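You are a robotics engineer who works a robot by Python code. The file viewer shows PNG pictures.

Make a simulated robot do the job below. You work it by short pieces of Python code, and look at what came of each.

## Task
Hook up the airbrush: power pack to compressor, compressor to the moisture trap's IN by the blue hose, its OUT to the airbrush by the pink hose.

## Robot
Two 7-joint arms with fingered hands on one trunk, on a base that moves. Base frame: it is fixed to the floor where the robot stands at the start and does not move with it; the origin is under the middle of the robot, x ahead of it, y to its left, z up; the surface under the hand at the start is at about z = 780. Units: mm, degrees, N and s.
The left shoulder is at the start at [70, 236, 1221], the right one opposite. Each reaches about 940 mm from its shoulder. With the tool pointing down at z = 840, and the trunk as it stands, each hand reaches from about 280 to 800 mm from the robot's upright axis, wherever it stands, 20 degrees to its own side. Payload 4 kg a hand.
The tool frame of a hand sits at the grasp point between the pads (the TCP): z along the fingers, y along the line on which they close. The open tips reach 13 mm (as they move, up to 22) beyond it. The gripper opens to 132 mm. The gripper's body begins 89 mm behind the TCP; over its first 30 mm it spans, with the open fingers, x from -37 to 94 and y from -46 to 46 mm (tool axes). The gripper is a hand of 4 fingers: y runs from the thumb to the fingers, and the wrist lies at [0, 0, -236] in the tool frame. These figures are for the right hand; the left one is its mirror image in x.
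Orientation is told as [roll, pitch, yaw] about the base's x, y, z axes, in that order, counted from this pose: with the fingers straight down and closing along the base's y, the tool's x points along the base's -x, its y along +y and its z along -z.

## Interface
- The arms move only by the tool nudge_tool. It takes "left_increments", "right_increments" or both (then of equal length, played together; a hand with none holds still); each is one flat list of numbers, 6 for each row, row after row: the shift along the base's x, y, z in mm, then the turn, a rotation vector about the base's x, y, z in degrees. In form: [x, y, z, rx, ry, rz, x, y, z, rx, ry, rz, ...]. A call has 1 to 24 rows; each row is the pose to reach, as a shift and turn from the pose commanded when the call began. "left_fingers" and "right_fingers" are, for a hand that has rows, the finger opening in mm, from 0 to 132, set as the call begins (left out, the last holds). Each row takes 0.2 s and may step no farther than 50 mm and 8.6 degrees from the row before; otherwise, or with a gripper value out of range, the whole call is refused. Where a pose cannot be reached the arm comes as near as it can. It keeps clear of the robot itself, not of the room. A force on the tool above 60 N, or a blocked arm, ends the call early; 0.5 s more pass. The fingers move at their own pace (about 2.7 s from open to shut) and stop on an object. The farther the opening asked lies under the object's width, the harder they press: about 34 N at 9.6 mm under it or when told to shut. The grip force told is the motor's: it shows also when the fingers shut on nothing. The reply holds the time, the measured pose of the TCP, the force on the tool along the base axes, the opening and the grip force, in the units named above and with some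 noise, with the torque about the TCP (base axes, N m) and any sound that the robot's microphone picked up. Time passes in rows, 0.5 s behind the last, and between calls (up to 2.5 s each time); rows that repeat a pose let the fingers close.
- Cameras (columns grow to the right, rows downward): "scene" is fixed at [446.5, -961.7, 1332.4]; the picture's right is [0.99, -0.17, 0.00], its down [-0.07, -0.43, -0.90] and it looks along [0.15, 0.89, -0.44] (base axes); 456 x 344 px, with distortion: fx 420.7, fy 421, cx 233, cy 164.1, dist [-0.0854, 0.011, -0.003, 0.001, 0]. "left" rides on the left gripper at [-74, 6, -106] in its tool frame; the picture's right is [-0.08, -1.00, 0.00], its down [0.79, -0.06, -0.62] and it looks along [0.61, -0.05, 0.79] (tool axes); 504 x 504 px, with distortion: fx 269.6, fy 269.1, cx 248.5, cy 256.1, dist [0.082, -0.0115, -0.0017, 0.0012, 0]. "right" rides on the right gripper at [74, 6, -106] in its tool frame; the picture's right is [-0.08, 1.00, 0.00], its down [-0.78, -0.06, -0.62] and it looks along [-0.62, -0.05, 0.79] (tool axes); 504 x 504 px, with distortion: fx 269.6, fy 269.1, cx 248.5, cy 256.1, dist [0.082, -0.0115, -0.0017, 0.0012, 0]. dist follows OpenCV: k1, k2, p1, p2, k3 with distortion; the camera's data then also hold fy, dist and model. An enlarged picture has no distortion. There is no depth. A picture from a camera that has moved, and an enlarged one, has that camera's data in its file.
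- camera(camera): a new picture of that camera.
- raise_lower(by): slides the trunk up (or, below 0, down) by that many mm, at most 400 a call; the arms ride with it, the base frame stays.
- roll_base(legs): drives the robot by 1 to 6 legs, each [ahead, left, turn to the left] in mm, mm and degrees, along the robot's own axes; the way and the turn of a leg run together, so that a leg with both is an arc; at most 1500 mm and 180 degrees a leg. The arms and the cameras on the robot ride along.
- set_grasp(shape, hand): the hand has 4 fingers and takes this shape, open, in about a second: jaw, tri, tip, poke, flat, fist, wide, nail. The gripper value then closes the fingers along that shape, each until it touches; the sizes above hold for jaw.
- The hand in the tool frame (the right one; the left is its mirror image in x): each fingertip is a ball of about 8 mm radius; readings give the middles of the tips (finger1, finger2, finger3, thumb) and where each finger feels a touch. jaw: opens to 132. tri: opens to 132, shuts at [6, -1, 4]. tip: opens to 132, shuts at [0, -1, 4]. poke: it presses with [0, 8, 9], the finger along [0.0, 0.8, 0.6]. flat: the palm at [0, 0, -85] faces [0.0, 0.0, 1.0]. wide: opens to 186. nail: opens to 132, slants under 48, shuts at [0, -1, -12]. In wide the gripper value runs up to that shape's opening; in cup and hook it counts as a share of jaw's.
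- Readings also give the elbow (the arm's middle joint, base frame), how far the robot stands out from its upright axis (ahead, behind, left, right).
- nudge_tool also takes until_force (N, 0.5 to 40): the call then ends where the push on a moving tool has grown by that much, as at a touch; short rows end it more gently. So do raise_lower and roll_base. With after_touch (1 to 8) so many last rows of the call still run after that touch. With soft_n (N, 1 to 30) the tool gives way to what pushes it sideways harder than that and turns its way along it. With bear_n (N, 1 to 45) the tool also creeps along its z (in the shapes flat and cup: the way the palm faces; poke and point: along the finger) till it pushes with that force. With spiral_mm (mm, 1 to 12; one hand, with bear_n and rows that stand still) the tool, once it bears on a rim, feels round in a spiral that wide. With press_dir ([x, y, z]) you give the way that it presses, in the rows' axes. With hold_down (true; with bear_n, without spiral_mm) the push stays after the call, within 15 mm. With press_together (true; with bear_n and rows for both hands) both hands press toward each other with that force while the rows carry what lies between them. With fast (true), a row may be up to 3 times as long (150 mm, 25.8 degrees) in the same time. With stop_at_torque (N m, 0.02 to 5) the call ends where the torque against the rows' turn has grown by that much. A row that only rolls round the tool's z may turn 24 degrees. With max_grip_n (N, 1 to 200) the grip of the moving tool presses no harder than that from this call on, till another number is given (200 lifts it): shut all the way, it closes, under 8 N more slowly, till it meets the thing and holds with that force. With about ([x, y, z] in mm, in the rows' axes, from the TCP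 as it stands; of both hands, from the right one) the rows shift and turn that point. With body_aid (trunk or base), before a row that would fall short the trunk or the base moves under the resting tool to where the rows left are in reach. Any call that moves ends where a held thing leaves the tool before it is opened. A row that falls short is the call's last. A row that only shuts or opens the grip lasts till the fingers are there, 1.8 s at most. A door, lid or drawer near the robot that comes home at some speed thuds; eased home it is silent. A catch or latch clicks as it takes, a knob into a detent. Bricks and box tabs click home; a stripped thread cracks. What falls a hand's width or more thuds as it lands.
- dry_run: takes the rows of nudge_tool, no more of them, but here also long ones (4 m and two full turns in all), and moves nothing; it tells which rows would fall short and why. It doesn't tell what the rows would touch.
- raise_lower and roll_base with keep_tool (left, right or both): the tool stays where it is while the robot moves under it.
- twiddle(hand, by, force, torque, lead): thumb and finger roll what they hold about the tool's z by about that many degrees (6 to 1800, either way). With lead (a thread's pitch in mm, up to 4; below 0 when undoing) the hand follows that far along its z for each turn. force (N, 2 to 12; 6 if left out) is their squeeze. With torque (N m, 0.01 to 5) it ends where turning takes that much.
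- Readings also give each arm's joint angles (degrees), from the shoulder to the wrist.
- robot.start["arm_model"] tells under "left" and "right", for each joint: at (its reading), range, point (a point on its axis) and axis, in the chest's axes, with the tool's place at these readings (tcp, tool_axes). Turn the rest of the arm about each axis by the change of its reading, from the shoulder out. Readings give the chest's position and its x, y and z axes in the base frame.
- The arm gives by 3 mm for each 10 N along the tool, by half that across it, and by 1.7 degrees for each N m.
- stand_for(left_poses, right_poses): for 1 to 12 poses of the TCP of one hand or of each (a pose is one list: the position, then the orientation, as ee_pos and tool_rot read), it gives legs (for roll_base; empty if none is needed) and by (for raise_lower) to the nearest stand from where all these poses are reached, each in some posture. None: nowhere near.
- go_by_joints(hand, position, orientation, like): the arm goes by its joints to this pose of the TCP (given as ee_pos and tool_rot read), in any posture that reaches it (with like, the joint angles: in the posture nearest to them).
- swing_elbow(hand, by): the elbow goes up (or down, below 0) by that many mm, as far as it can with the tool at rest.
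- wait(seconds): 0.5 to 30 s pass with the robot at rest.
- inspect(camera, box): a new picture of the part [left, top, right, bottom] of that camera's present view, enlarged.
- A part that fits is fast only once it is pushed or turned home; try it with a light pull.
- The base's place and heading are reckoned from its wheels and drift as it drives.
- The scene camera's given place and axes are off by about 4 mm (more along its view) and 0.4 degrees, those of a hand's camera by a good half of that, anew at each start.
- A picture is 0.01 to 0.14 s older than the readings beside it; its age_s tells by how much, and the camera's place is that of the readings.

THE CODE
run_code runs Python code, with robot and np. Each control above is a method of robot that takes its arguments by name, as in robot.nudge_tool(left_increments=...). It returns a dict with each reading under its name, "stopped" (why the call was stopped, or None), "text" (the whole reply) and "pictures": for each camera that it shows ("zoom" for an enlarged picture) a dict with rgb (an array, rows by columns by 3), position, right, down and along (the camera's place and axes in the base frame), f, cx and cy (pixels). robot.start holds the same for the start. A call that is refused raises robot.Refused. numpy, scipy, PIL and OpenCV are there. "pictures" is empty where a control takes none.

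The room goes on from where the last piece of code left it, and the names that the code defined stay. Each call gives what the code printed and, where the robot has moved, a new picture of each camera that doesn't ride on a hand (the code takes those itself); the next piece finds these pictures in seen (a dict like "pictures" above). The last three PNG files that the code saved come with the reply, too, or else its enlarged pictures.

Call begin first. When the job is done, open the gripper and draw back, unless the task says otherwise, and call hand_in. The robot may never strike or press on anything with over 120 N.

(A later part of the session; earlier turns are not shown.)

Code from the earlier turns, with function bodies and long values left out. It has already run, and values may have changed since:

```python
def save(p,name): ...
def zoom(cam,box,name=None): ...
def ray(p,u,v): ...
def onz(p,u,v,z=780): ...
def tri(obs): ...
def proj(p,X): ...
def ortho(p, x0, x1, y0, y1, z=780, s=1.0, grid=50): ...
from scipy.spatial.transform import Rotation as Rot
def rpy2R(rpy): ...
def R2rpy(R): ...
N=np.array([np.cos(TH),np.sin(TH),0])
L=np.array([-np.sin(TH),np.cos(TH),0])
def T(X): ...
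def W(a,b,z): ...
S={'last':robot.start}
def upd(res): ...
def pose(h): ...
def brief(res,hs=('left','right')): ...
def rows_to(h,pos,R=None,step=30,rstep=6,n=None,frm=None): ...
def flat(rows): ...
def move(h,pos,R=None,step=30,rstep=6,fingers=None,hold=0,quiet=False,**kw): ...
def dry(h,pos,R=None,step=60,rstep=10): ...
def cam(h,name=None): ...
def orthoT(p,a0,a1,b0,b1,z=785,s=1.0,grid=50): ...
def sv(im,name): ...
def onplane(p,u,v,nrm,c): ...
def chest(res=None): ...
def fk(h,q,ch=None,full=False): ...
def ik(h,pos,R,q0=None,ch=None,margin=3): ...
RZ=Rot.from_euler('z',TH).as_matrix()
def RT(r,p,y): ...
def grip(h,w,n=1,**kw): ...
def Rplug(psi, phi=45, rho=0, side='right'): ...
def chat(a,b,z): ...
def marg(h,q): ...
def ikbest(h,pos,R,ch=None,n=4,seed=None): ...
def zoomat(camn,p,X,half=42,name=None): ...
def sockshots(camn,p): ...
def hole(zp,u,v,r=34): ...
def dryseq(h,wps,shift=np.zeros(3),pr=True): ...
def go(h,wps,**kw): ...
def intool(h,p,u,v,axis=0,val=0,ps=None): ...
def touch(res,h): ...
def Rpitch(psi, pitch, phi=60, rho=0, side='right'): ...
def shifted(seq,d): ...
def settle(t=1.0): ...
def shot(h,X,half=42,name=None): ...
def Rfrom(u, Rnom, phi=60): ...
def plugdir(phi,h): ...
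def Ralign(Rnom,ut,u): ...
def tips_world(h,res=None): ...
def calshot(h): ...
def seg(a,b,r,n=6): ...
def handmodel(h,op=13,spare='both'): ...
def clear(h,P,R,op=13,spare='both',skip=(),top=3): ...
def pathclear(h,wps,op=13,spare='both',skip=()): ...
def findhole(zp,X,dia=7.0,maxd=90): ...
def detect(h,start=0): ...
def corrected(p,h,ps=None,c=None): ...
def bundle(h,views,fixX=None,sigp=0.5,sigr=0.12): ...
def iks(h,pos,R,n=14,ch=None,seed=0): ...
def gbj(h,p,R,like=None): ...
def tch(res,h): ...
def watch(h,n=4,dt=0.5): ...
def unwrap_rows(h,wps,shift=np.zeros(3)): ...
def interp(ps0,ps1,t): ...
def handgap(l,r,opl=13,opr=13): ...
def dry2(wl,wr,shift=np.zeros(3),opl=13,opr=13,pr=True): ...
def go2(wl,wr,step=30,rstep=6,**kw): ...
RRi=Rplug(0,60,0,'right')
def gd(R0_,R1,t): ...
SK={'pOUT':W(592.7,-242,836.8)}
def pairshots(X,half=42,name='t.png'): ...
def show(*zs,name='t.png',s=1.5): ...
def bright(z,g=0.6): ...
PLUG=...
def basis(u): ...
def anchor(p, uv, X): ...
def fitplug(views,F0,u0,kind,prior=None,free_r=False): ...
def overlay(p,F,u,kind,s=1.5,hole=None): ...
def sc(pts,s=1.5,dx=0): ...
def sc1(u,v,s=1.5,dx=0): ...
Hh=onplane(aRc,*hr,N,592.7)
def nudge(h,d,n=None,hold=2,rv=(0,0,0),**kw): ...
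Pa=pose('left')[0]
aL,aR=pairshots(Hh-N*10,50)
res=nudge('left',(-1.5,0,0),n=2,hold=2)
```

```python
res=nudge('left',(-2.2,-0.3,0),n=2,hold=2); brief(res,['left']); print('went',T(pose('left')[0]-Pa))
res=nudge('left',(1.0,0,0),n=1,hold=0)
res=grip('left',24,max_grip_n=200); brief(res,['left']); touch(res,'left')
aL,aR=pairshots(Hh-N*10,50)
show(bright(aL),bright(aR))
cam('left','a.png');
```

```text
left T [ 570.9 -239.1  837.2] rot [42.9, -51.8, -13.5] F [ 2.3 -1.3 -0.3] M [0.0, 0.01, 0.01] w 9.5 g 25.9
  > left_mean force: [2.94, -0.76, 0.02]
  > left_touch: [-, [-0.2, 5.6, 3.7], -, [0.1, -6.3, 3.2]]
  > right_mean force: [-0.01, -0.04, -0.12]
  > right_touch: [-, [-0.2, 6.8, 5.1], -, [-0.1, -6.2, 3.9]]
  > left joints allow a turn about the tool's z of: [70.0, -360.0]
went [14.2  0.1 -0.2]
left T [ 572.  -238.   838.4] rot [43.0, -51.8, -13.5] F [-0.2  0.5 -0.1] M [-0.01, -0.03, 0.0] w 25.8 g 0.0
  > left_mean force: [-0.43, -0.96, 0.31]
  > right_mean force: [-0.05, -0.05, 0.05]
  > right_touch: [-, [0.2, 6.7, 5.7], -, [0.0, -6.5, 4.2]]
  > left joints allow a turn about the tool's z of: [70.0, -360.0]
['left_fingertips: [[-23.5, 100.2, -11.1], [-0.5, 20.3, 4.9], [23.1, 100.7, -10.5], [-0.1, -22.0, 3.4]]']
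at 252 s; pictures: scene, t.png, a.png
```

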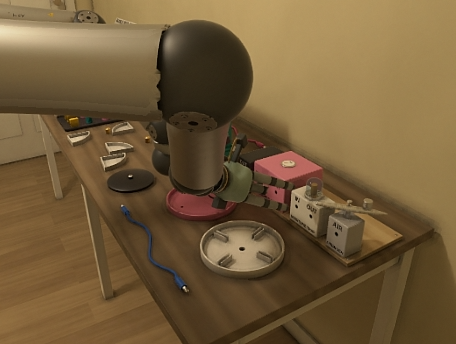

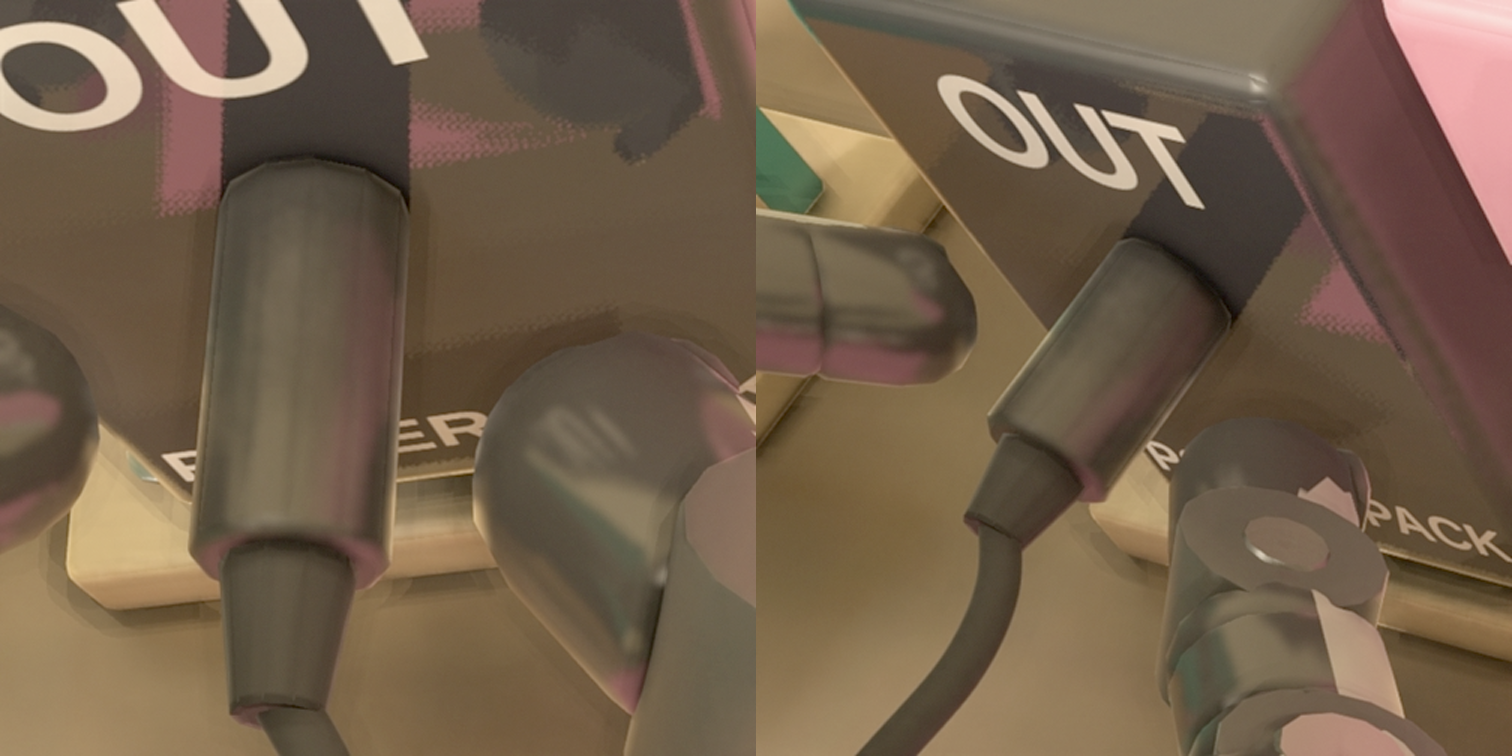

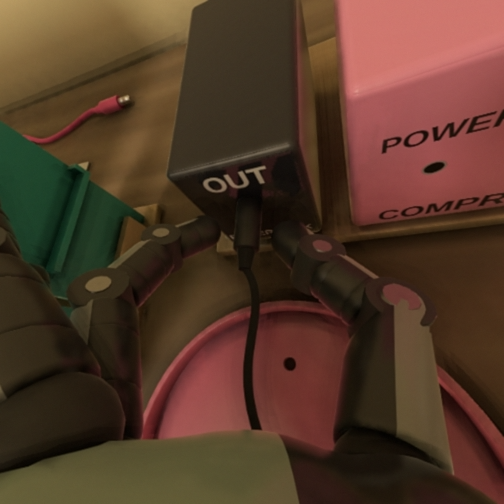

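```python
P,R=pose('left')
wl=[(P+W(-15,-14,32),R),(W(520,-250,950),R),(W(510,-230,1020),Rplug(0,55,0,'left')),(W(545,-170,1030),Rplug(-10,50,-20,'left'))]
print(pathclear('left',wl,25)); go('left',wl,step=20)
PINR=np.array([0,0.3,4.2]); tipR=PINR+plugdir(60,'right')*28
HP=SK['POWER']+W(0,1,-1.5); Pr=HP-N*14-RRi@tipR
wr=[(W(520,-350,865),Rplug(8,60)),(Pr,RRi)]
print(pathclear('right',wr),handgap(pose('left'),(Pr,RRi),25))
go('right',wr,step=15); r_=settle(0.5); print(r_['right_joint angles'])
aL=shot('left',HP-N*20,42); aR=shot('right',HP-N*22,50)
show(bright(aL),bright(aR))
```

```text
[('rack', 3, 28), ('rack', 14, 28), ('rack', 6, 28), ('rack', -6, 20)]
left T [ 542.9 -169.1 1032.2] rot [-29.2, -45.9, 34.4] F [-0.1  0.1 -0.5] M [0.0, 0.03, 0.02] w 26.0 g 0.0
  > right_touch: [-, [-0.1, 8.0, 4.4], -, [-0.5, -4.5, 3.1]]
  > left joints allow a turn about the tool's z of: [60.0, -320.0]
[('white', 25, 20), ('white', 8, 28)] 125.850685525605
right T [ 546.8 -315.7  837.1] rot [0.4, 59.9, -156.8] F [ 0.   0.  -0.5] M [0.01, 0.01, -0.01] w 7.4 g 5.0
  > right_touch: [-, [-0.1, 8.4, 5.1], -, [0.4, -5.1, 4.3]]
  > right joints allow a turn about the tool's z of: [270.0, -90.0]
[74.2, 21.5, -112.1, 91.6, -13.8, -66.4, -146.7]
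at 262 s; pictures: scene, t.png
```

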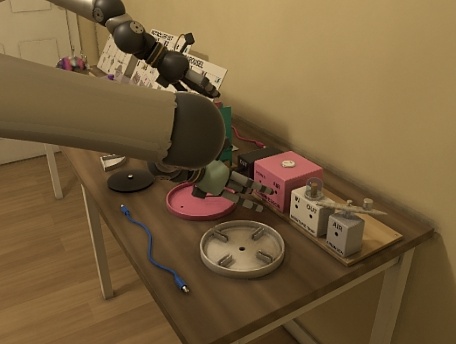

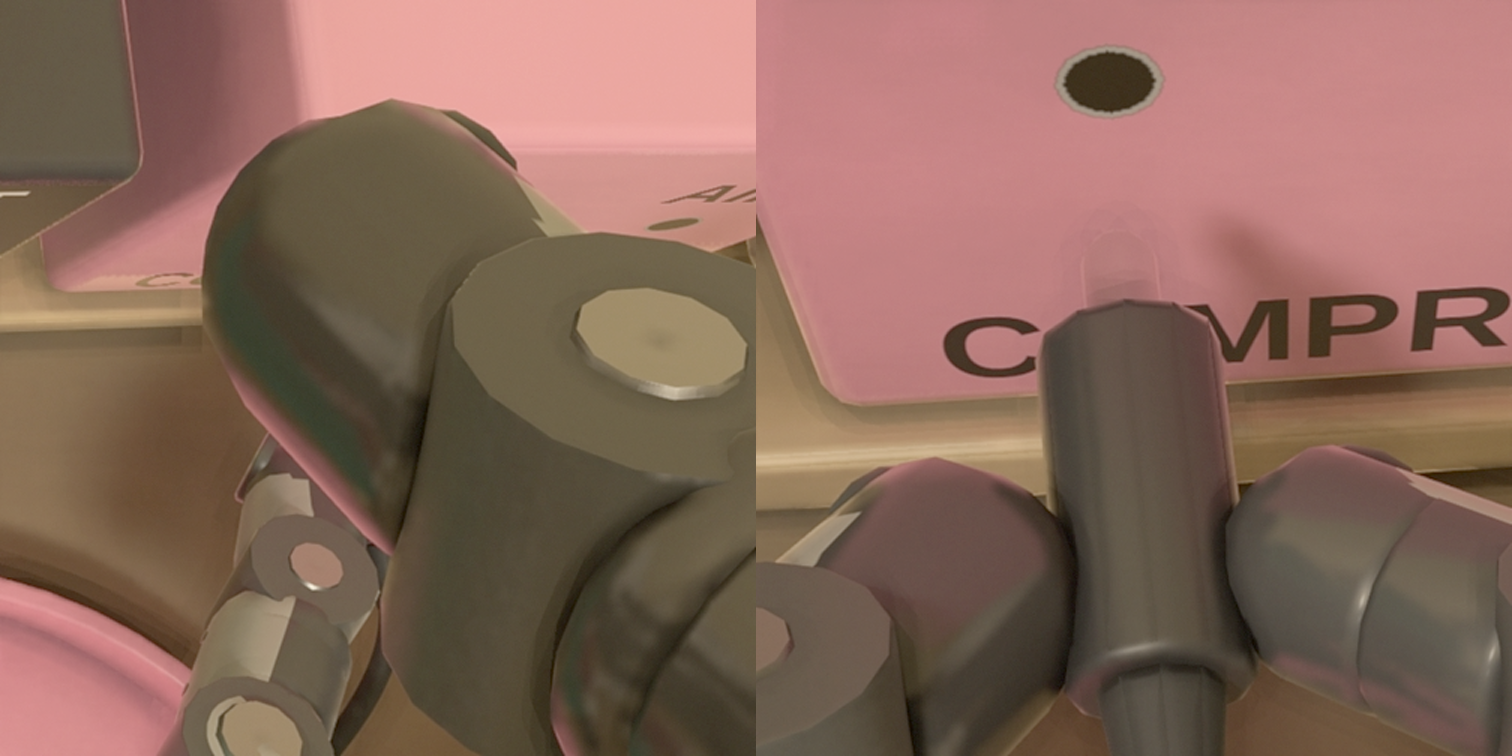

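```python
_go=go
def go(h,wps,op=None,minclear=3,skip=(),spare='both',**kw):
    op=S['last'][h+'_gripper_width'] if op is None else op
    c=pathclear(h,wps,max(op,13),spare,skip)
    if min(x[1] for x in c)<minclear: print(c); raise RuntimeError('too near')
    return _go(h,wps,**kw)
P,R=pose('left')
move('left',P+W(-10,0,30),R,quiet=True)
go('left',[(W(500,-150,1060),Rplug(-20,55,-15,'left'))],op=130,fingers=130)
q1=cam('left','a.png')
aL=shot('left',HP-N*20,42); aR=shot('right',HP-N*22,50)
show(bright(aL),bright(aR))
```

```text
left T [ 499.4 -151.6 1061.7] rot [-25.4, -52.5, 23.1] F [0.1 0.5 0.2] M [-0.03, 0.0, -0.01] w 71.1 g 0.0
  > right_touch: [-, [0.3, 7.7, 4.8], -, [0.9, -5.6, 4.3]]
  > left joints allow a turn about the tool's z of: [40.0, -320.0]
at 265 s; pictures: scene, a.png, t.png
```

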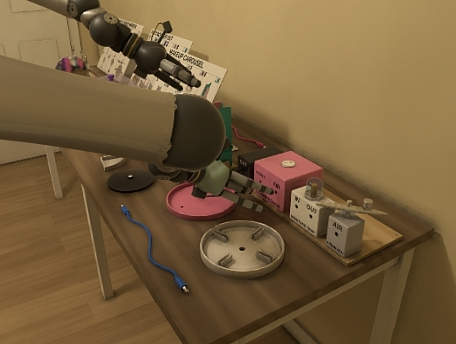

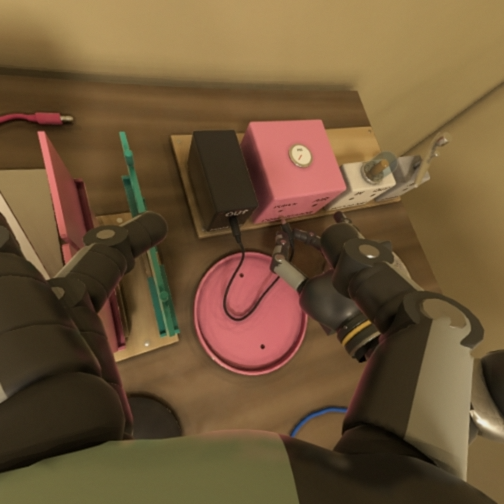

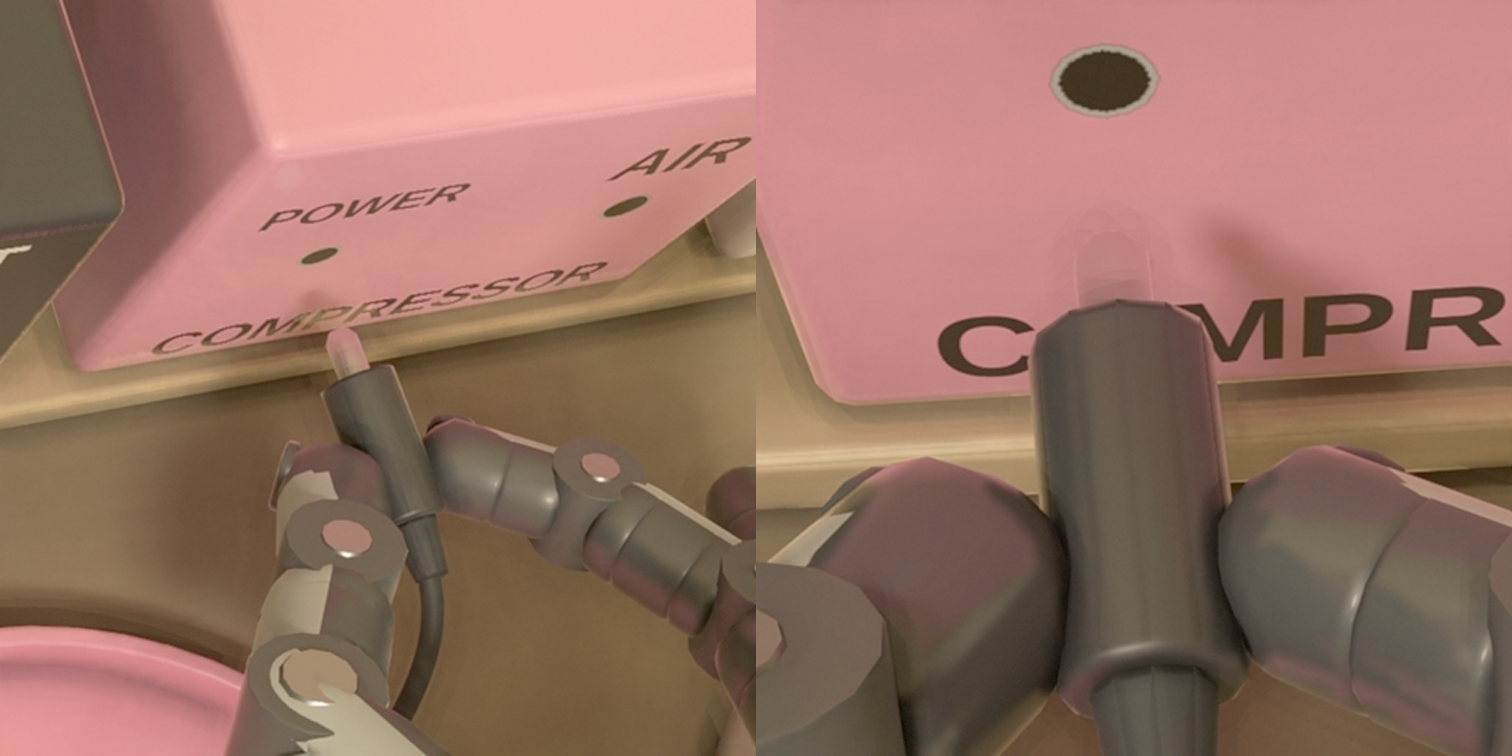

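```python
hl=sc1(320,256); hr=sc1(1104.5,80,dx=756); aRc=corrected(aR,'right')
print('hole',T(onplane(aL,*hl,N,592.7)),T(onplane(aRc,*hr,N,592.7)))
Hh=onplane(aRc,*hr,N,592.7); aLc=anchor(aL,hl,Hh)
pl=sc([('side',324,402),('side',340,440),('side',399,380),('side',418,430),('side',440,490),('tside',329,356),('tside',363,349),('tip',337,328),('front',354,373)])
pr=sc([('side',1032,370),('side',1041,490),('side',1217,370),('side',1229,480),('side',1057,680),('tside',1075,280),('tside',1152,280),('tip',1113,226),('front',1120,299)],dx=756)
P,R=pose('right'); u0=R@plugdir(60,'right'); F0=P+R@PINR+u0*18.5
F,u=fitplug([(aLc,pl),(aRc,pr)],F0,u0,'black')
print('front',T(F),'nominal',T(F0),'tip-hole',T(F+u*9.2-Hh),'dir',np.round(RZ.T@u,3))
sv(np.hstack([overlay(aLc,F,u,'black',hole=Hh),overlay(aRc,F,u,'black',hole=Hh)]),'t.png')
```

```text
hole [ 592.7 -308.8  843.9] [ 592.7 -316.4  836.1]
res [ 1.1 -0.3  1.2  0.6 -0.8  1.3  0.4  0.6  0.6 -0.3  0.1  0.7 -0.   0.1
 -0.1 -0.5 -0.3 -1.1 -0.4  0. ]
sd [0.18 0.06 0.15] [0.3 0.7] []
front [ 570.8 -316.8  834.2] nominal [ 572.4 -316.   834.7] tip-hole [-12.7   0.1  -1.9] dir [0.998 0.059 0.   ]
at 265 s; pictures: t.png
```

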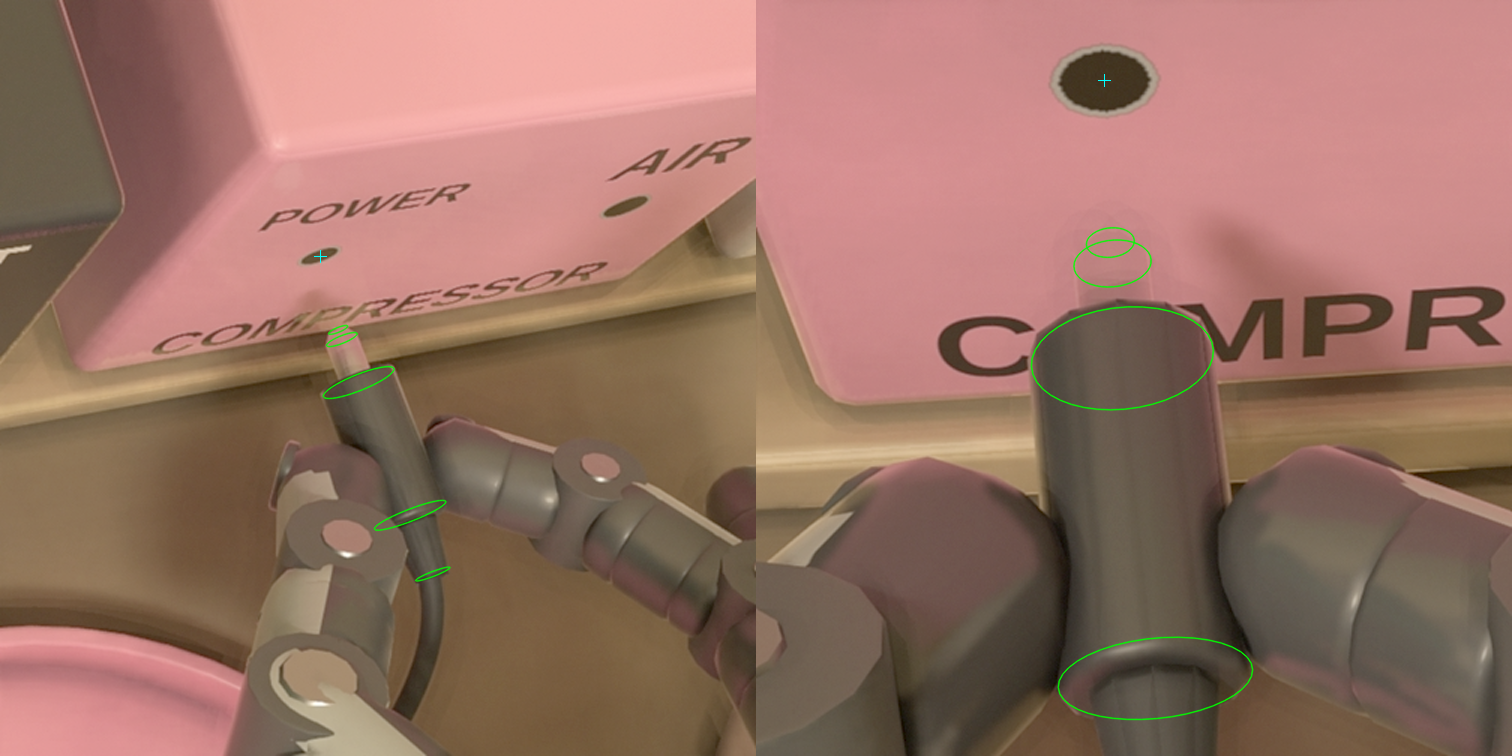

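```python
def align(h,F,u,Hh,kind,gap,Rnom_yaw=0):
    P,R=pose(h); tip=F+u*PLUG[kind]['lt']
    ax=np.cross(u,N); s=np.linalg.norm(ax); dR=Rot.from_rotvec(ax/max(s,1e-9)*np.arcsin(s)).as_matrix()
    Pn=(Hh-N*gap)+dR@(P-tip); S['inhand']=(R.T@(F-P),R.T@u)
    return move(h,Pn,dR@R,step=5,rstep=2,hold=3)
align('right',F,u,Hh,'black',4)
aL=shot('left',Hh-N*14,42); aR=shot('right',Hh-N*16,50)
P,R=pose('right'); F1=P+R@S['inhand'][0]; u1=R@S['inhand'][1]; print('tip-hole by readings',T(F1+u1*9.2-Hh))
show(bright(aL),bright(aR))
```

```text
right T [ 555.1 -314.5  838.7] rot [0.1, 59.9, -160.5] F [ 0.2 -0.1 -0.2] M [0.02, 0.01, 0.0] w 7.4 g 4.9
  > left_mean force: [0.51, -0.31, -0.03]
  > right_mean force: [0.33, -0.21, 0.13]
  > right_touch: [-, [-0.4, 9.0, 4.0], -, [-0.3, -5.6, 4.1]]
  > right joints allow a turn about the tool's z of: [260.0, -90.0]
tip-hole by readings [-7.9 -0.3 -0. ]
at 266 s; pictures: scene, t.png
```

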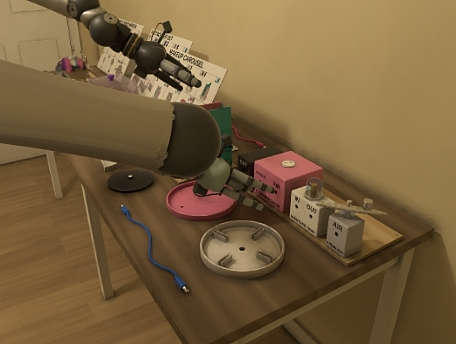

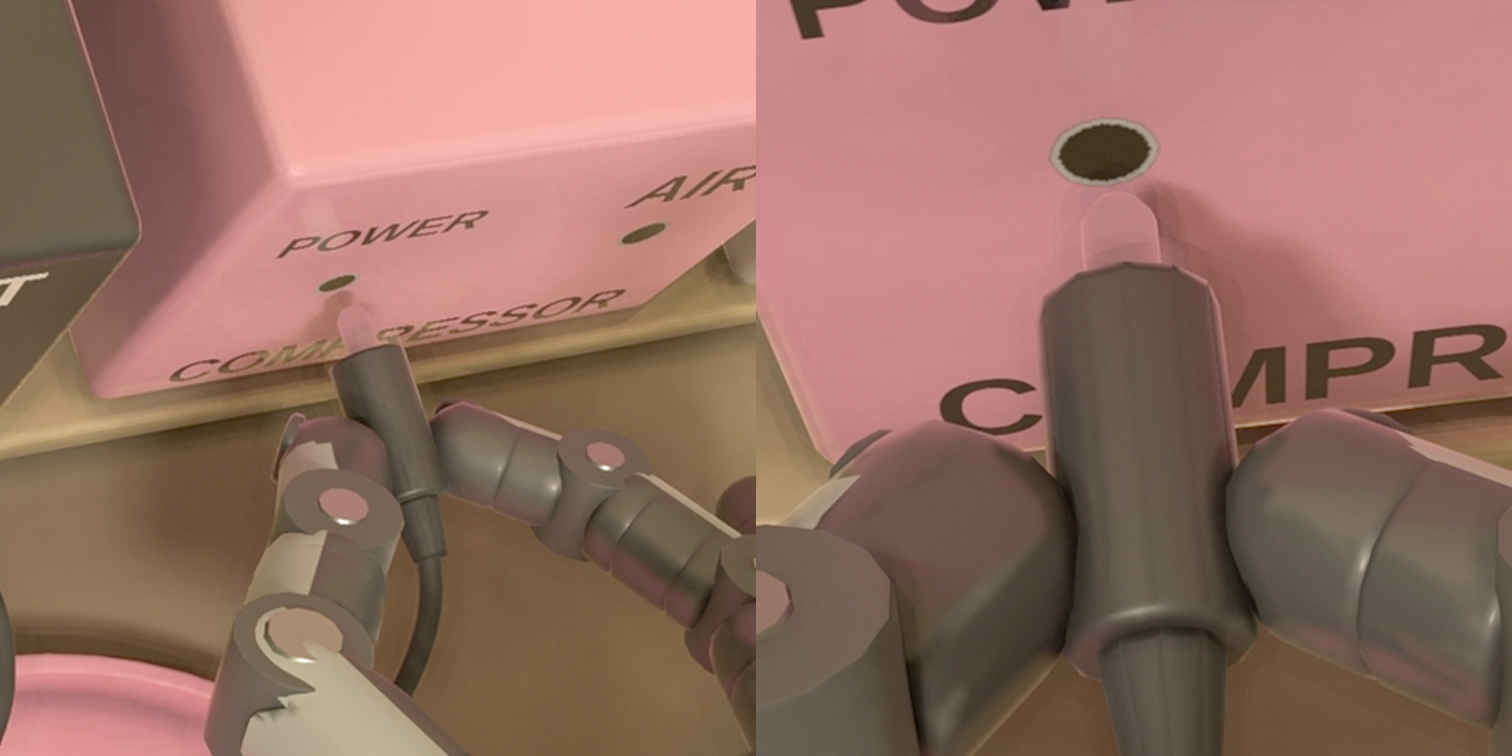

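```python
hl=sc1(336,283); hr=sc1(1104.5,152,dx=756); aRc=corrected(aR,'right')
print('hole',T(onplane(aL,*hl,N,592.7)),T(onplane(aRc,*hr,N,592.7)))
Hh=onplane(aRc,*hr,N,592.7); aLc=anchor(aL,hl,Hh)
pl=sc([('side',332,378),('side',343,412),('side',408,360),('side',423,410),('side',441,470),('tside',340,334),('tside',374,328),('tip',351,305),('front',366,349)])
pr=sc([('side',1041,335),('side',1049,450),('side',1225,335),('side',1236,440),('side',1064,640),('tside',1081,245),('tside',1159,245),('tip',1119,191),('front',1130,263)],dx=756)
F,u=fitplug([(aLc,pl),(aRc,pr)],F1,u1,'black')
print('front',T(F),'nominal',T(F1),'tip-hole',T(F+u*9.2-Hh),'dir',np.round(RZ.T@u,3))
```

```text
hole [ 592.7 -308.4  844.1] [ 592.7 -315.6  836.3]
res [ 0.4  0.1  1.5  0.4 -0.9  1.   0.4  0.3 -0.1 -1.2 -0.4  0.5 -0.4  0.2
  0.5 -1.   0.8 -1.  -0.   0.1]
sd [0.18 0.06 0.15] [0.3 0.7] []
front [ 578.5 -316.1  837. ] nominal [ 575.6 -316.7  836.1] tip-hole [-5.  -0.5  0.8] dir [1.    0.001 0.022]
at 266 s; pictures: none, as the robot has not moved
```

```python
res=nudge('right',(1,0.5,-0.6),n=1,hold=2,right_fingers=0,max_grip_n=22)
Pa=pose('right')[0]
res=nudge('right',(14,0,0),n=14,hold=0,until_force=5); brief(res,['right']); print('went',T(pose('right')[0]-Pa))
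aL=shot('left',Hh-N*14,42); aR=shot('right',Hh-N*12,50)
show(bright(aL),bright(aR))
```

```text
STOPPED: stopped in row 11 (right hand): the force on the tool changed by as much as was asked; the commanded pose now lies on the row's line, as far along as the tool got
right T [ 565.5 -314.8  836.2] rot [0.0, 59.9, -160.5] F [-0.1  0.2 -0.5] M [0.02, -0.02, -0.01] w 7.5 g 21.8
  > right_touch: [-, [0.5, 8.5, 4.8], -, [0.0, -5.5, 4.2]]
  > right joints allow a turn about the tool's z of: [260.0, -90.0]
  > stopped in row 11 (right hand): the force on the tool changed by as much as was asked; the commanded pose now lies on the row's line, as far along as the tool got
went [ 7.1 -0.1 -2.8]
at 270 s; pictures: scene, t.png
```

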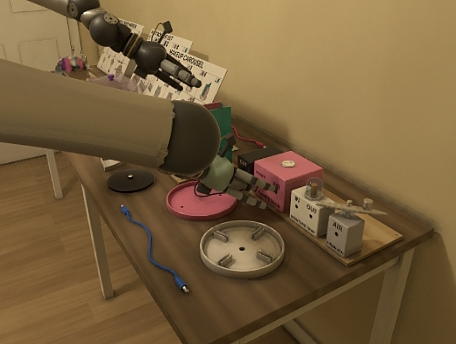

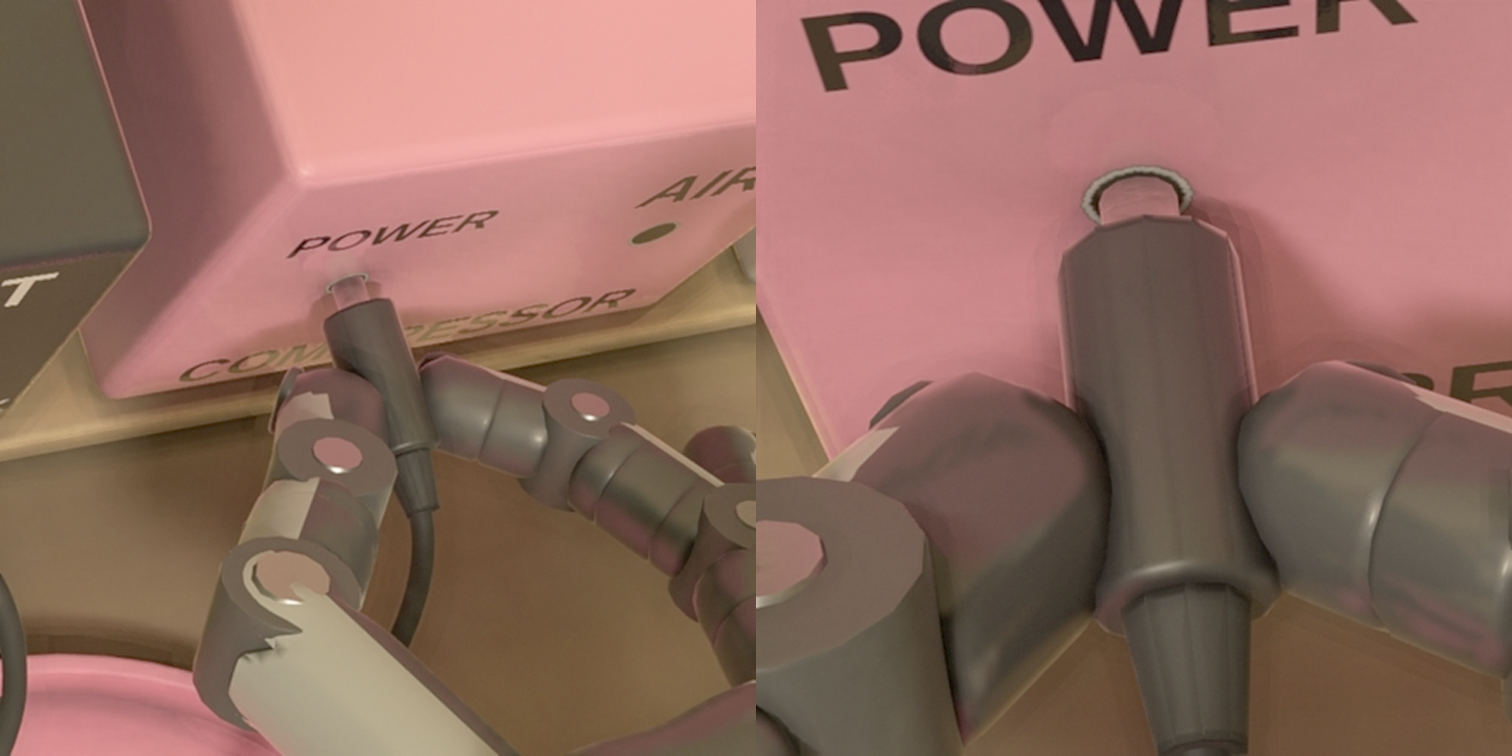

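```python
res=nudge('right',(11.5,0,2.2),n=10,hold=1,until_force=18); brief(res,['right']); print('went',T(pose('right')[0]-Pa))
aL=shot('left',Hh-N*14,42); aR=shot('right',Hh-N*10,50)
show(bright(aL),bright(aR))
```

```text
right T [ 572.6 -314.3  838.7] rot [0.3, 59.5, -160.2] F [-11.3  -2.5  -1.1] M [-0.03, 0.03, -0.08] w 7.9 g 22.2
  > right_touch: [-, [-0.1, 7.9, 4.5], -, [0.1, -5.5, 3.4]]
  > right joints allow a turn about the tool's z of: [250.0, -90.0]
  > heard: snap
went [14.2  0.4 -0.3]
at 272 s; pictures: scene, t.png
```

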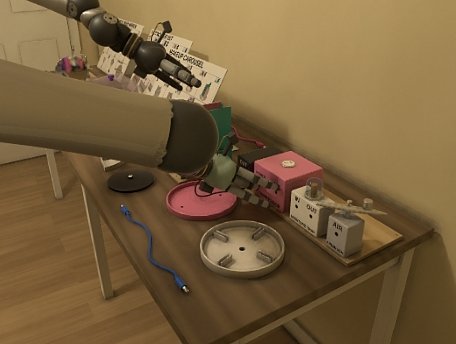

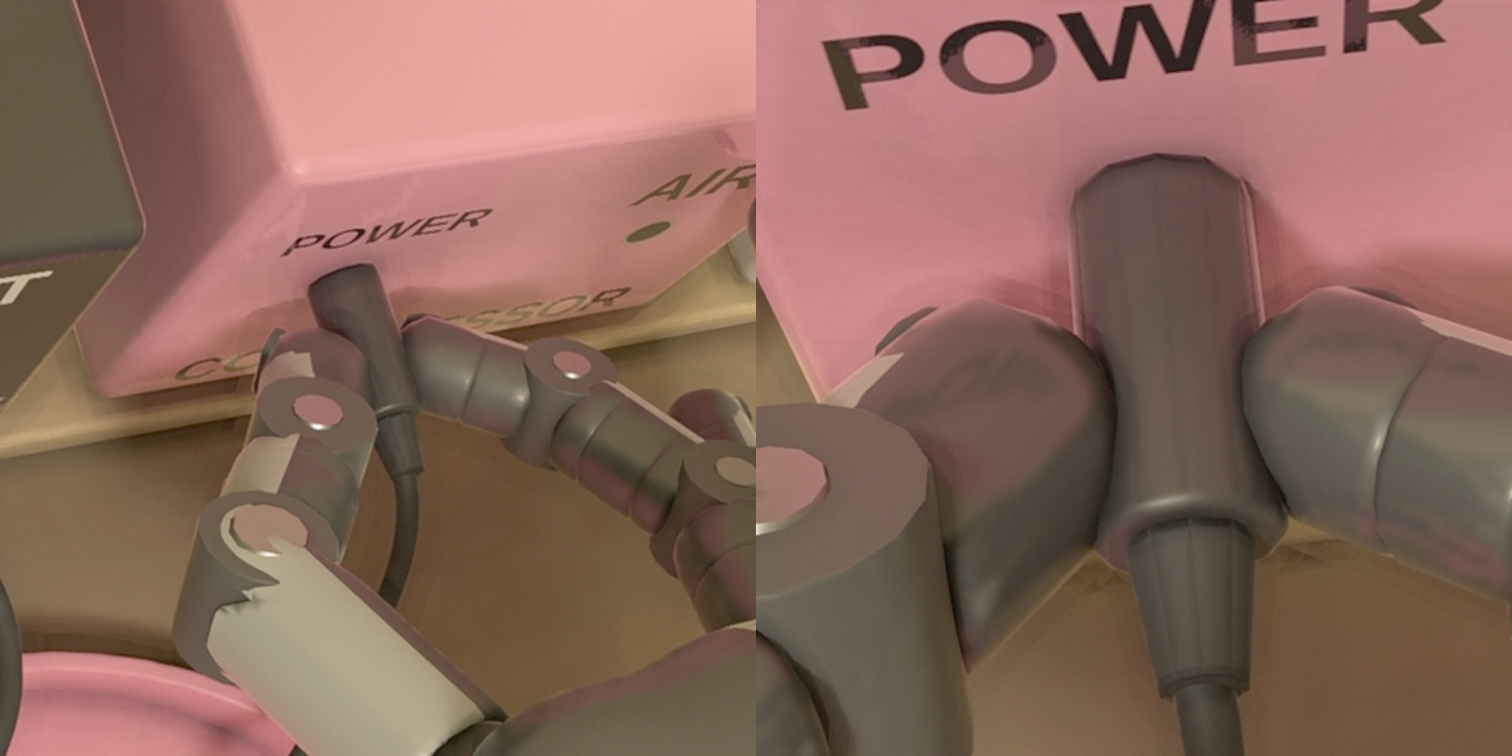

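```python
def meanF(h): return T(S['last'].get(h+'_mean force',S['last'][h+'_ft_force']))
def pulltest(h,target=2.5):
    for i in range(5):
        Fm=T(S['last'][h+'_ft_force']) if i==0 else meanF(h)
        if Fm[0]>target-1: break
        d=np.array([-min((target-Fm[0])/2.3,5),np.clip(Fm[1]*0.15,-.6,.6),np.clip(Fm[2]*0.15,-.6,.6)-(0.6 if Fm[0]<-6 else 0)])
        res=nudge(h,d,n=2,hold=3); print('F',meanF(h),'pos',T(res[h+'_ee_pos']),[l for l in res['text'].split('\n') if 'heard' in l])
    nudge(h,(max(meanF(h)[0],0)/2.3,0,0),n=1,hold=0)
pulltest('right')
res=grip('right',24,max_grip_n=200); brief(res,['right'])
P,R=pose('right')
go('right',[(P+W(-15,0,32),R),(W(510,-330,930),R)],minclear=-5,step=15)
cam('left','a.png'); shot('right',W(575,-280,837),110,'z1.png');
```

```text
F [-2.5 -1.6 -0.2] pos [ 571.  -315.2  838.6] []
F [ 1.9 -0.1 -0.4] pos [ 570.7 -315.6  838.6] []
right T [ 571.4 -315.6  839.4] rot [0.2, 59.9, -160.5] F [ 0.6 -0.   0. ] M [-0.01, 0.01, -0.02] w 26.3 g 0.0
  > left_mean force: [-0.02, 0.07, 0.02]
  > right_mean force: [0.57, 0.24, 0.06]
  > right joints allow a turn about the tool's z of: [250.0, -90.0]
right T [ 509.5 -328.6  931.8] rot [0.0, 59.8, -160.5] F [-0.3 -0.2 -0.4] M [0.01, -0.02, 0.01] w 26.4 g 0.1
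  > right joints allow a turn about the tool's z of: [350.0, -110.0]
at 279 s; pictures: scene, a.png, z1.png
```

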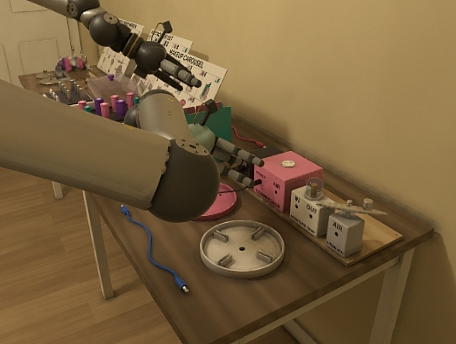

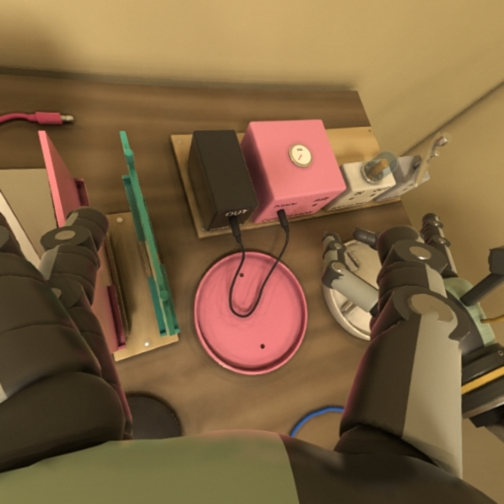

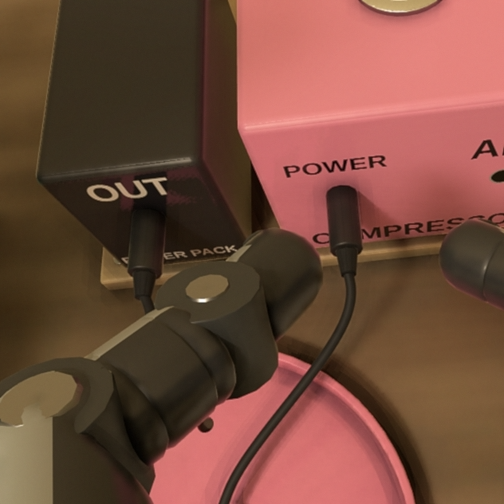

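```python
print(T(S['last']['right_elbow']),S['last']['right_joint angles'])
res=upd(robot.raise_lower(by=195)); print(T(res['chest position']))
go('right',[(W(500,-500,1120),Rplug(-10,55)),(W(500,-680,1080),Rplug(-35,50))])
gbj('right',W(420,-620,1080),Rpitch(-100,70),[99,55,-114,90,-67,12,-44])
upd(robot.set_grasp(shape='nail',hand='left'))
RLp=Rplug(90,0,3,'left')
go('left',[(W(380,-200,1100),Rplug(45,20,0,'left')),(W(285,-200,900),RLp)],fingers=24)
r_=settle(0.5); print(r_['left_joint angles'])
q1=cam('left','a.png'); sv(orthoT(q1,230,360,-300,-120,z=786.7,s=4,grid=10),'o.png')
```

```text
[ 218.8 -652.2 1095.8] [62.6, 28.7, -81.8, 107.6, -39.9, -80.5, -146.1]
[-134.4 -281.5 1435.4]
right T [ 497.7 -680.7 1078.5] rot [0.3, 50.0, 167.6] F [-0.3  0.9 -0.4] M [0.0, 0.0, -0.02] w 26.4 g 0.0
  > right joints allow a turn about the tool's z of: [360.0, -90.0]
right T [ 419.4 -620.5 1080.4] rot [0.3, -9.9, 102.3] F [-0.3 -0.1  0.4] M [0.0, 0.0, 0.0] w 26.4 g 0.1
[95.9, 56.2, -108.1, 89.8, -69.8, 10.5, -44.8] [ 152.5 -787.2 1457.3]
left T [ 280.4 -197.7  900.1] rot [3.1, -0.5, 112.8] F [0.4 0.  0.3] M [-0.01, 0.01, 0.0] w 23.9 g 0.0
  > left joints allow a turn about the tool's z of: [170.0, -190.0]
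[80.3, 16.3, -121.9, 95.4, -57.2, -9.7, -12.4]
at 296 s; pictures: scene, a.png, o.png
```

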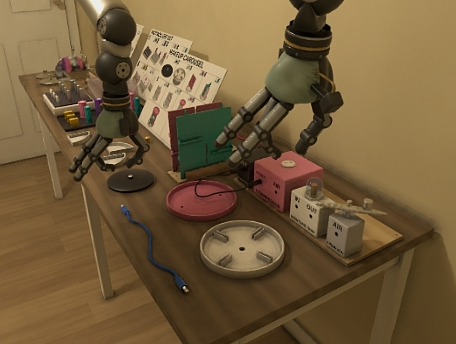

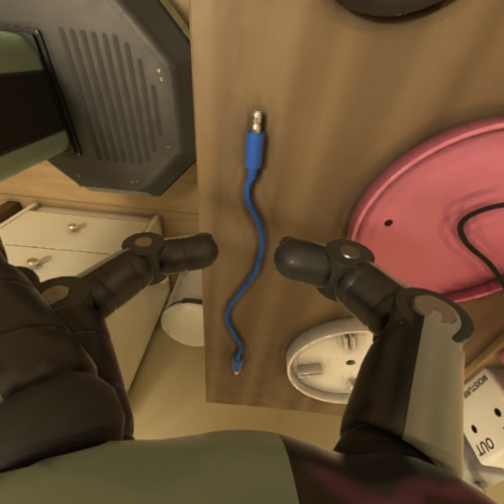

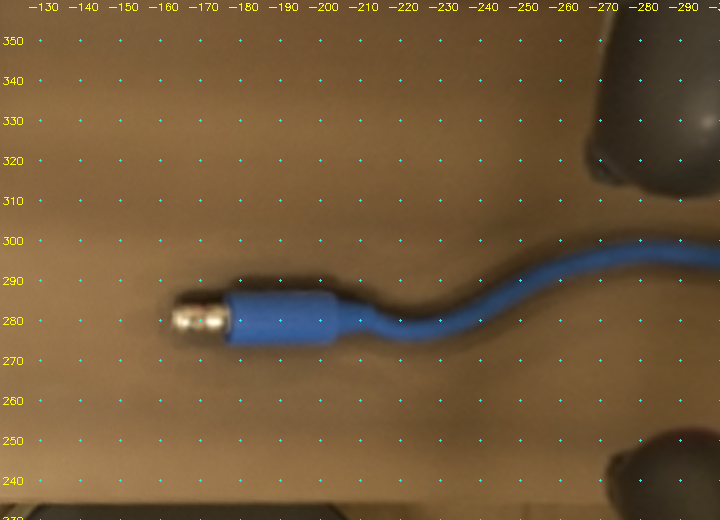

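```python
print('cabinet foot',[T(onz(q1,u,v,0)) for u,v in [(30,206),(160,216)]],'base',[T(onz(q1,u,v,250)) for u,v in [(100,180),(165,193),(195,160)]])
c0=onz(q1,160,216,0); print('cab top',T(onplane(q1,133,300,L,c0@L)))
go('left',[(W(279.5,-190,803),RLp)],step=15,skip=('table',))
settle(0.5)
zp3=zoom('left',[180,160,320,300],'z2.png'); zp3['pose']=pose('left'); print(T(pose('left')[0]))
```

```text
cabinet foot [array([-635.1, -748.2,    0. ]), array([-103.1, -728.6,    0. ])] base [array([-167.9, -479.2,  250. ]), array([  18. , -497.3,  250. ]), array([ 113.6, -388.6,  250. ])]
cab top [ -29.3 -728.6  480.2]
left T [ 282.7 -191.3  803.4] rot [3.0, 0.1, 112.6] F [ 0.2 -0.3 -0.3] M [-0.01, 0.03, -0.01] w 23.9 g 0.0
  > left joints allow a turn about the tool's z of: [160.0, -360.0]
[ 283.  -191.2  803.7]
at 298 s; pictures: scene, z2.png
```

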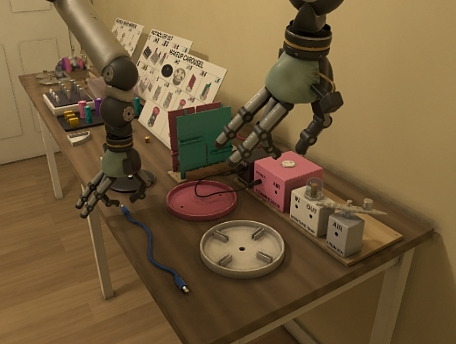

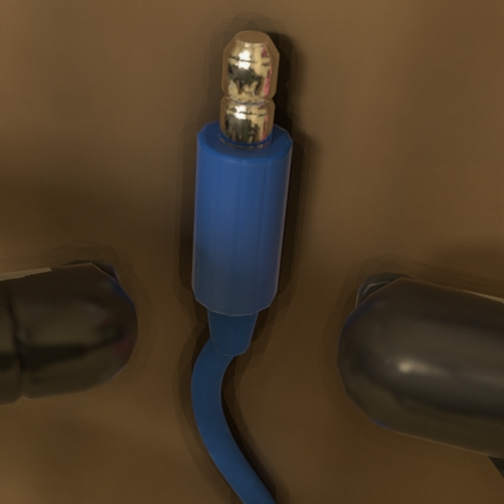

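```python
pp=[onz(zp3,u,v,786.7) for u,v in [(251,38),(246,140),(234,295)]]; print([T(x) for x in pp])
C=(pp[1]+pp[2])/2; a_,b_,_=T(C)
res=move('left',W(a_-1,b_+0.5,786),RLp,step=5,until_force=4,quiet=True)
res=move('left',W(a_-1,b_+0.5,772),RLp,step=2,until_force=3); touch(res,'left')
res=grip('left',0,n=6,max_grip_n=5,bear_n=3); brief(res,['left']); touch(res,'left')
p,R=pose('left')
res=move('left',p+W(0,0,25),R,step=8,hold=1); touch(res,'left')
zp3=zoom('left',[180,190,320,330],'z1.png')
```

```text
[array([ 279.9, -162.7,  786.7]), array([ 280.4, -176.9,  786.7]), array([ 280.6, -203. ,  786.7])]
STOPPED: stopped in row 7 (left hand): the force on the tool changed by as much as was asked; the commanded pose now lies on the row's line, as far along as the tool got
left T [ 280.1 -189.4  778.1] rot [3.0, 0.2, 112.5] F [-0.4  0.9  1. ] M [0.04, -0.02, 0.01] w 23.9 g 0.0
  > left_touch: [-, -, -, [-0.3, -21.6, -2.9]]
  > left joints allow a turn about the tool's z of: [160.0, -360.0]
  > stopped in row 7 (left hand): the force on the tool changed by as much as was asked; the commanded pose now lies on the row's line, as far along as the tool got
['left_fingertips: [[-23.2, 101.4, -13.4], [0.2, 19.7, -10.8], [23.9, 101.9, -12.2], [0.5, -21.7, -13.1]]', 'left_touch: [-, -, -, [-0.3, -21.6, -2.9]]']
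left T [ 279.9 -187.9  778.4] rot [2.9, 0.1, 112.7] F [0.1 0.4 3.1] M [0.03, -0.01, -0.01] w 9.2 g 5.2
  > left_mean force: [-0.03, 0.84, 2.67]
  > left_touch: [-, [0.2, 5.2, -11.4], -, [0.3, -10.1, -10.3]]
  > right_mean force: [-0.07, 0.42, 0.05]
  > left joints allow a turn about the tool's z of: [160.0, -360.0]
['left_fingertips: [[-23.1, 83.1, 1.8], [-0.2, 11.6, -11.0], [22.8, 83.3, 1.2], [-0.6, -15.8, -13.3]]', 'left_touch: [-, [0.2, 5.2, -11.4], -, [0.3, -10.1, -10.3]]']
left T [ 278.1 -189.6  802.6] rot [3.1, 0.1, 112.6] F [0.9 1.  0.6] M [0.05, 0.0, -0.01] w 8.9 g 4.9
  > left_touch: [-, [0.0, 5.1, -11.2], -, [0.1, -8.3, -11.6]]
  > left joints allow a turn about the tool's z of: [160.0, -360.0]
['left_fingertips: [[-23.1, 83.1, 1.8], [-0.2, 11.6, -11.0], [22.9, 82.9, 1.4], [-0.6, -15.8, -13.3]]', 'left_touch: [-, [0.0, 5.1, -11.2], -, [0.1, -8.3, -11.6]]']
at 305 s; pictures: scene, z1.png
```

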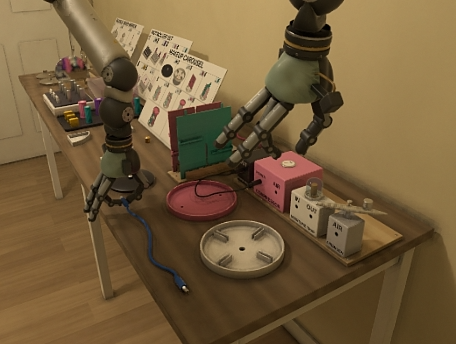

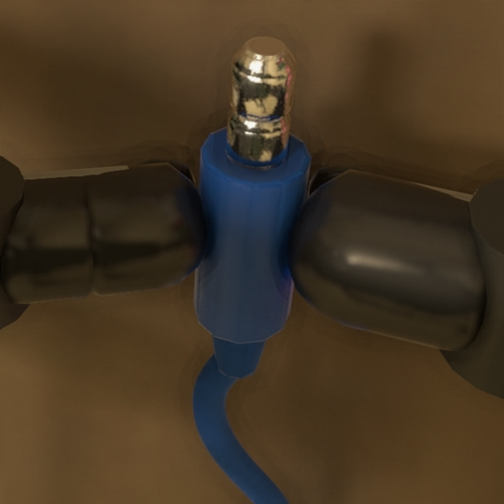

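```python
wl=[(W(283,-215,900),Rplug(90,0,0,'left')),(W(290,-290,1040),Rplug(90,0,0,'left')),(W(300,-320,1150),Rplug(80,5,0,'left')),(W(380,-300,1250),Rplug(40,28,0,'left')),(W(460,-300,1290),Rplug(0,50,0,'left'))]
print([round(handgap(x,pose('right'))) for x in wl])
go('left',wl,step=22,rstep=5,skip=('table',),max_grip_n=7,fingers=0)
res=upd(robot.roll_base(legs=[[0,-100,0]])); brief(res); print(T(res['chest position']),res['robot x, y, heading'])
Rh=Rpitch(-90,90)
go('right',[(W(430,-500,990),Rh)],fingers=40,max_grip_n=200)
settle(1.5)
q1=cam('right','b.png');q2=cam('left','a.png')
```

```text
[308, 252, 240, 214, 249]
left T [ 460.5 -300.4 1287.9] rot [-0.1, -50.1, 22.5] F [-0.9  0.9 -1.1] M [0.04, -0.05, 0.01] w 7.1 g 6.9
  > left_touch: [-, [-0.5, 4.9, -10.8], -, [-0.2, -7.7, -12.4]]
  > left joints allow a turn about the tool's z of: [100.0, -250.0]
left T [ 461.5 -403.6 1288.3] rot [0.1, -50.2, 22.2] F [ 0.1 -0.1 -0.3] M [0.03, -0.01, 0.03] w 7.1 g 6.9
right T [ 420.1 -723.  1080.4] rot [0.4, -10.1, 102.3] F [-0.3  0.4  0. ] M [-0.01, 0.03, 0.02] w 26.4 g 0.1
  > left_touch: [-, [0.6, 5.1, -10.8], -, [0.0, -7.8, -11.8]]
[-133.4 -386.8 1439.7] [17.3, -405.1, 23.5]
right T [ 430.  -496.   990.9] rot [0.0, -29.7, 112.6] F [-1.   0.3 -0.4] M [0.01, 0.03, 0.0] w 40.8 g 0.0
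  > left_touch: [-, [0.2, 5.2, -10.6], -, [0.3, -8.2, -11.4]]
  > right joints allow a turn about the tool's z of: [230.0, -150.0]
at 322 s; pictures: scene, b.png, a.png
```

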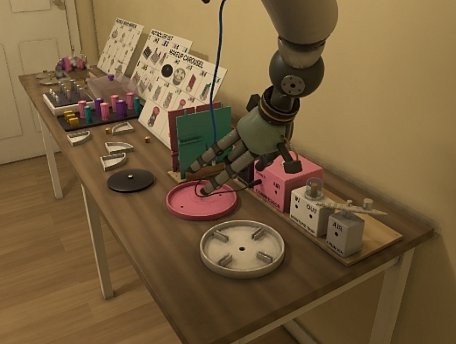

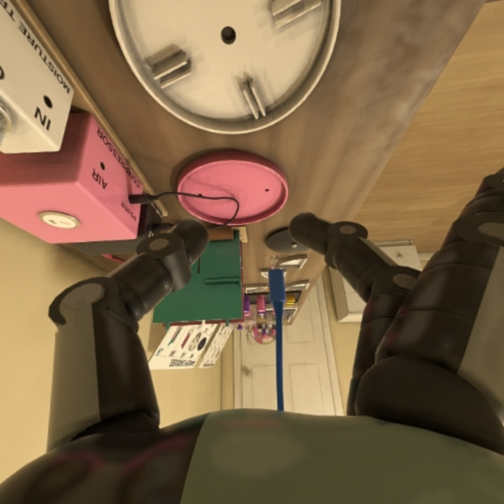

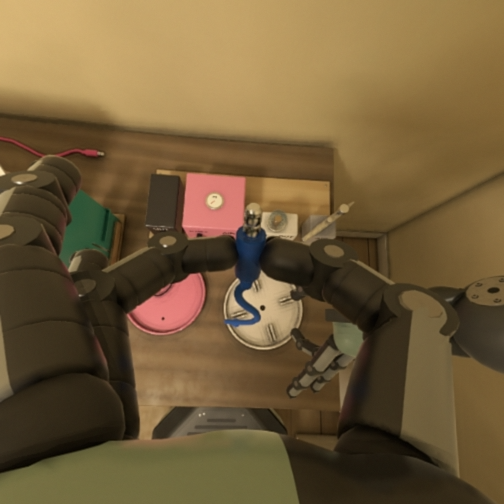

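```python
XA,e=tri([(q1,277,288),(q2,244,320)]); print(T(XA),e)
b1=shot('right',XA); b2=shot('left',XA); b3=zoom('left',[180,190,320,330])
show(b1,b2,b3,s=1)
```

```text
[ 416.  -412.8  992.5] [3.43, 3.43]
at 322 s; pictures: t.png
```

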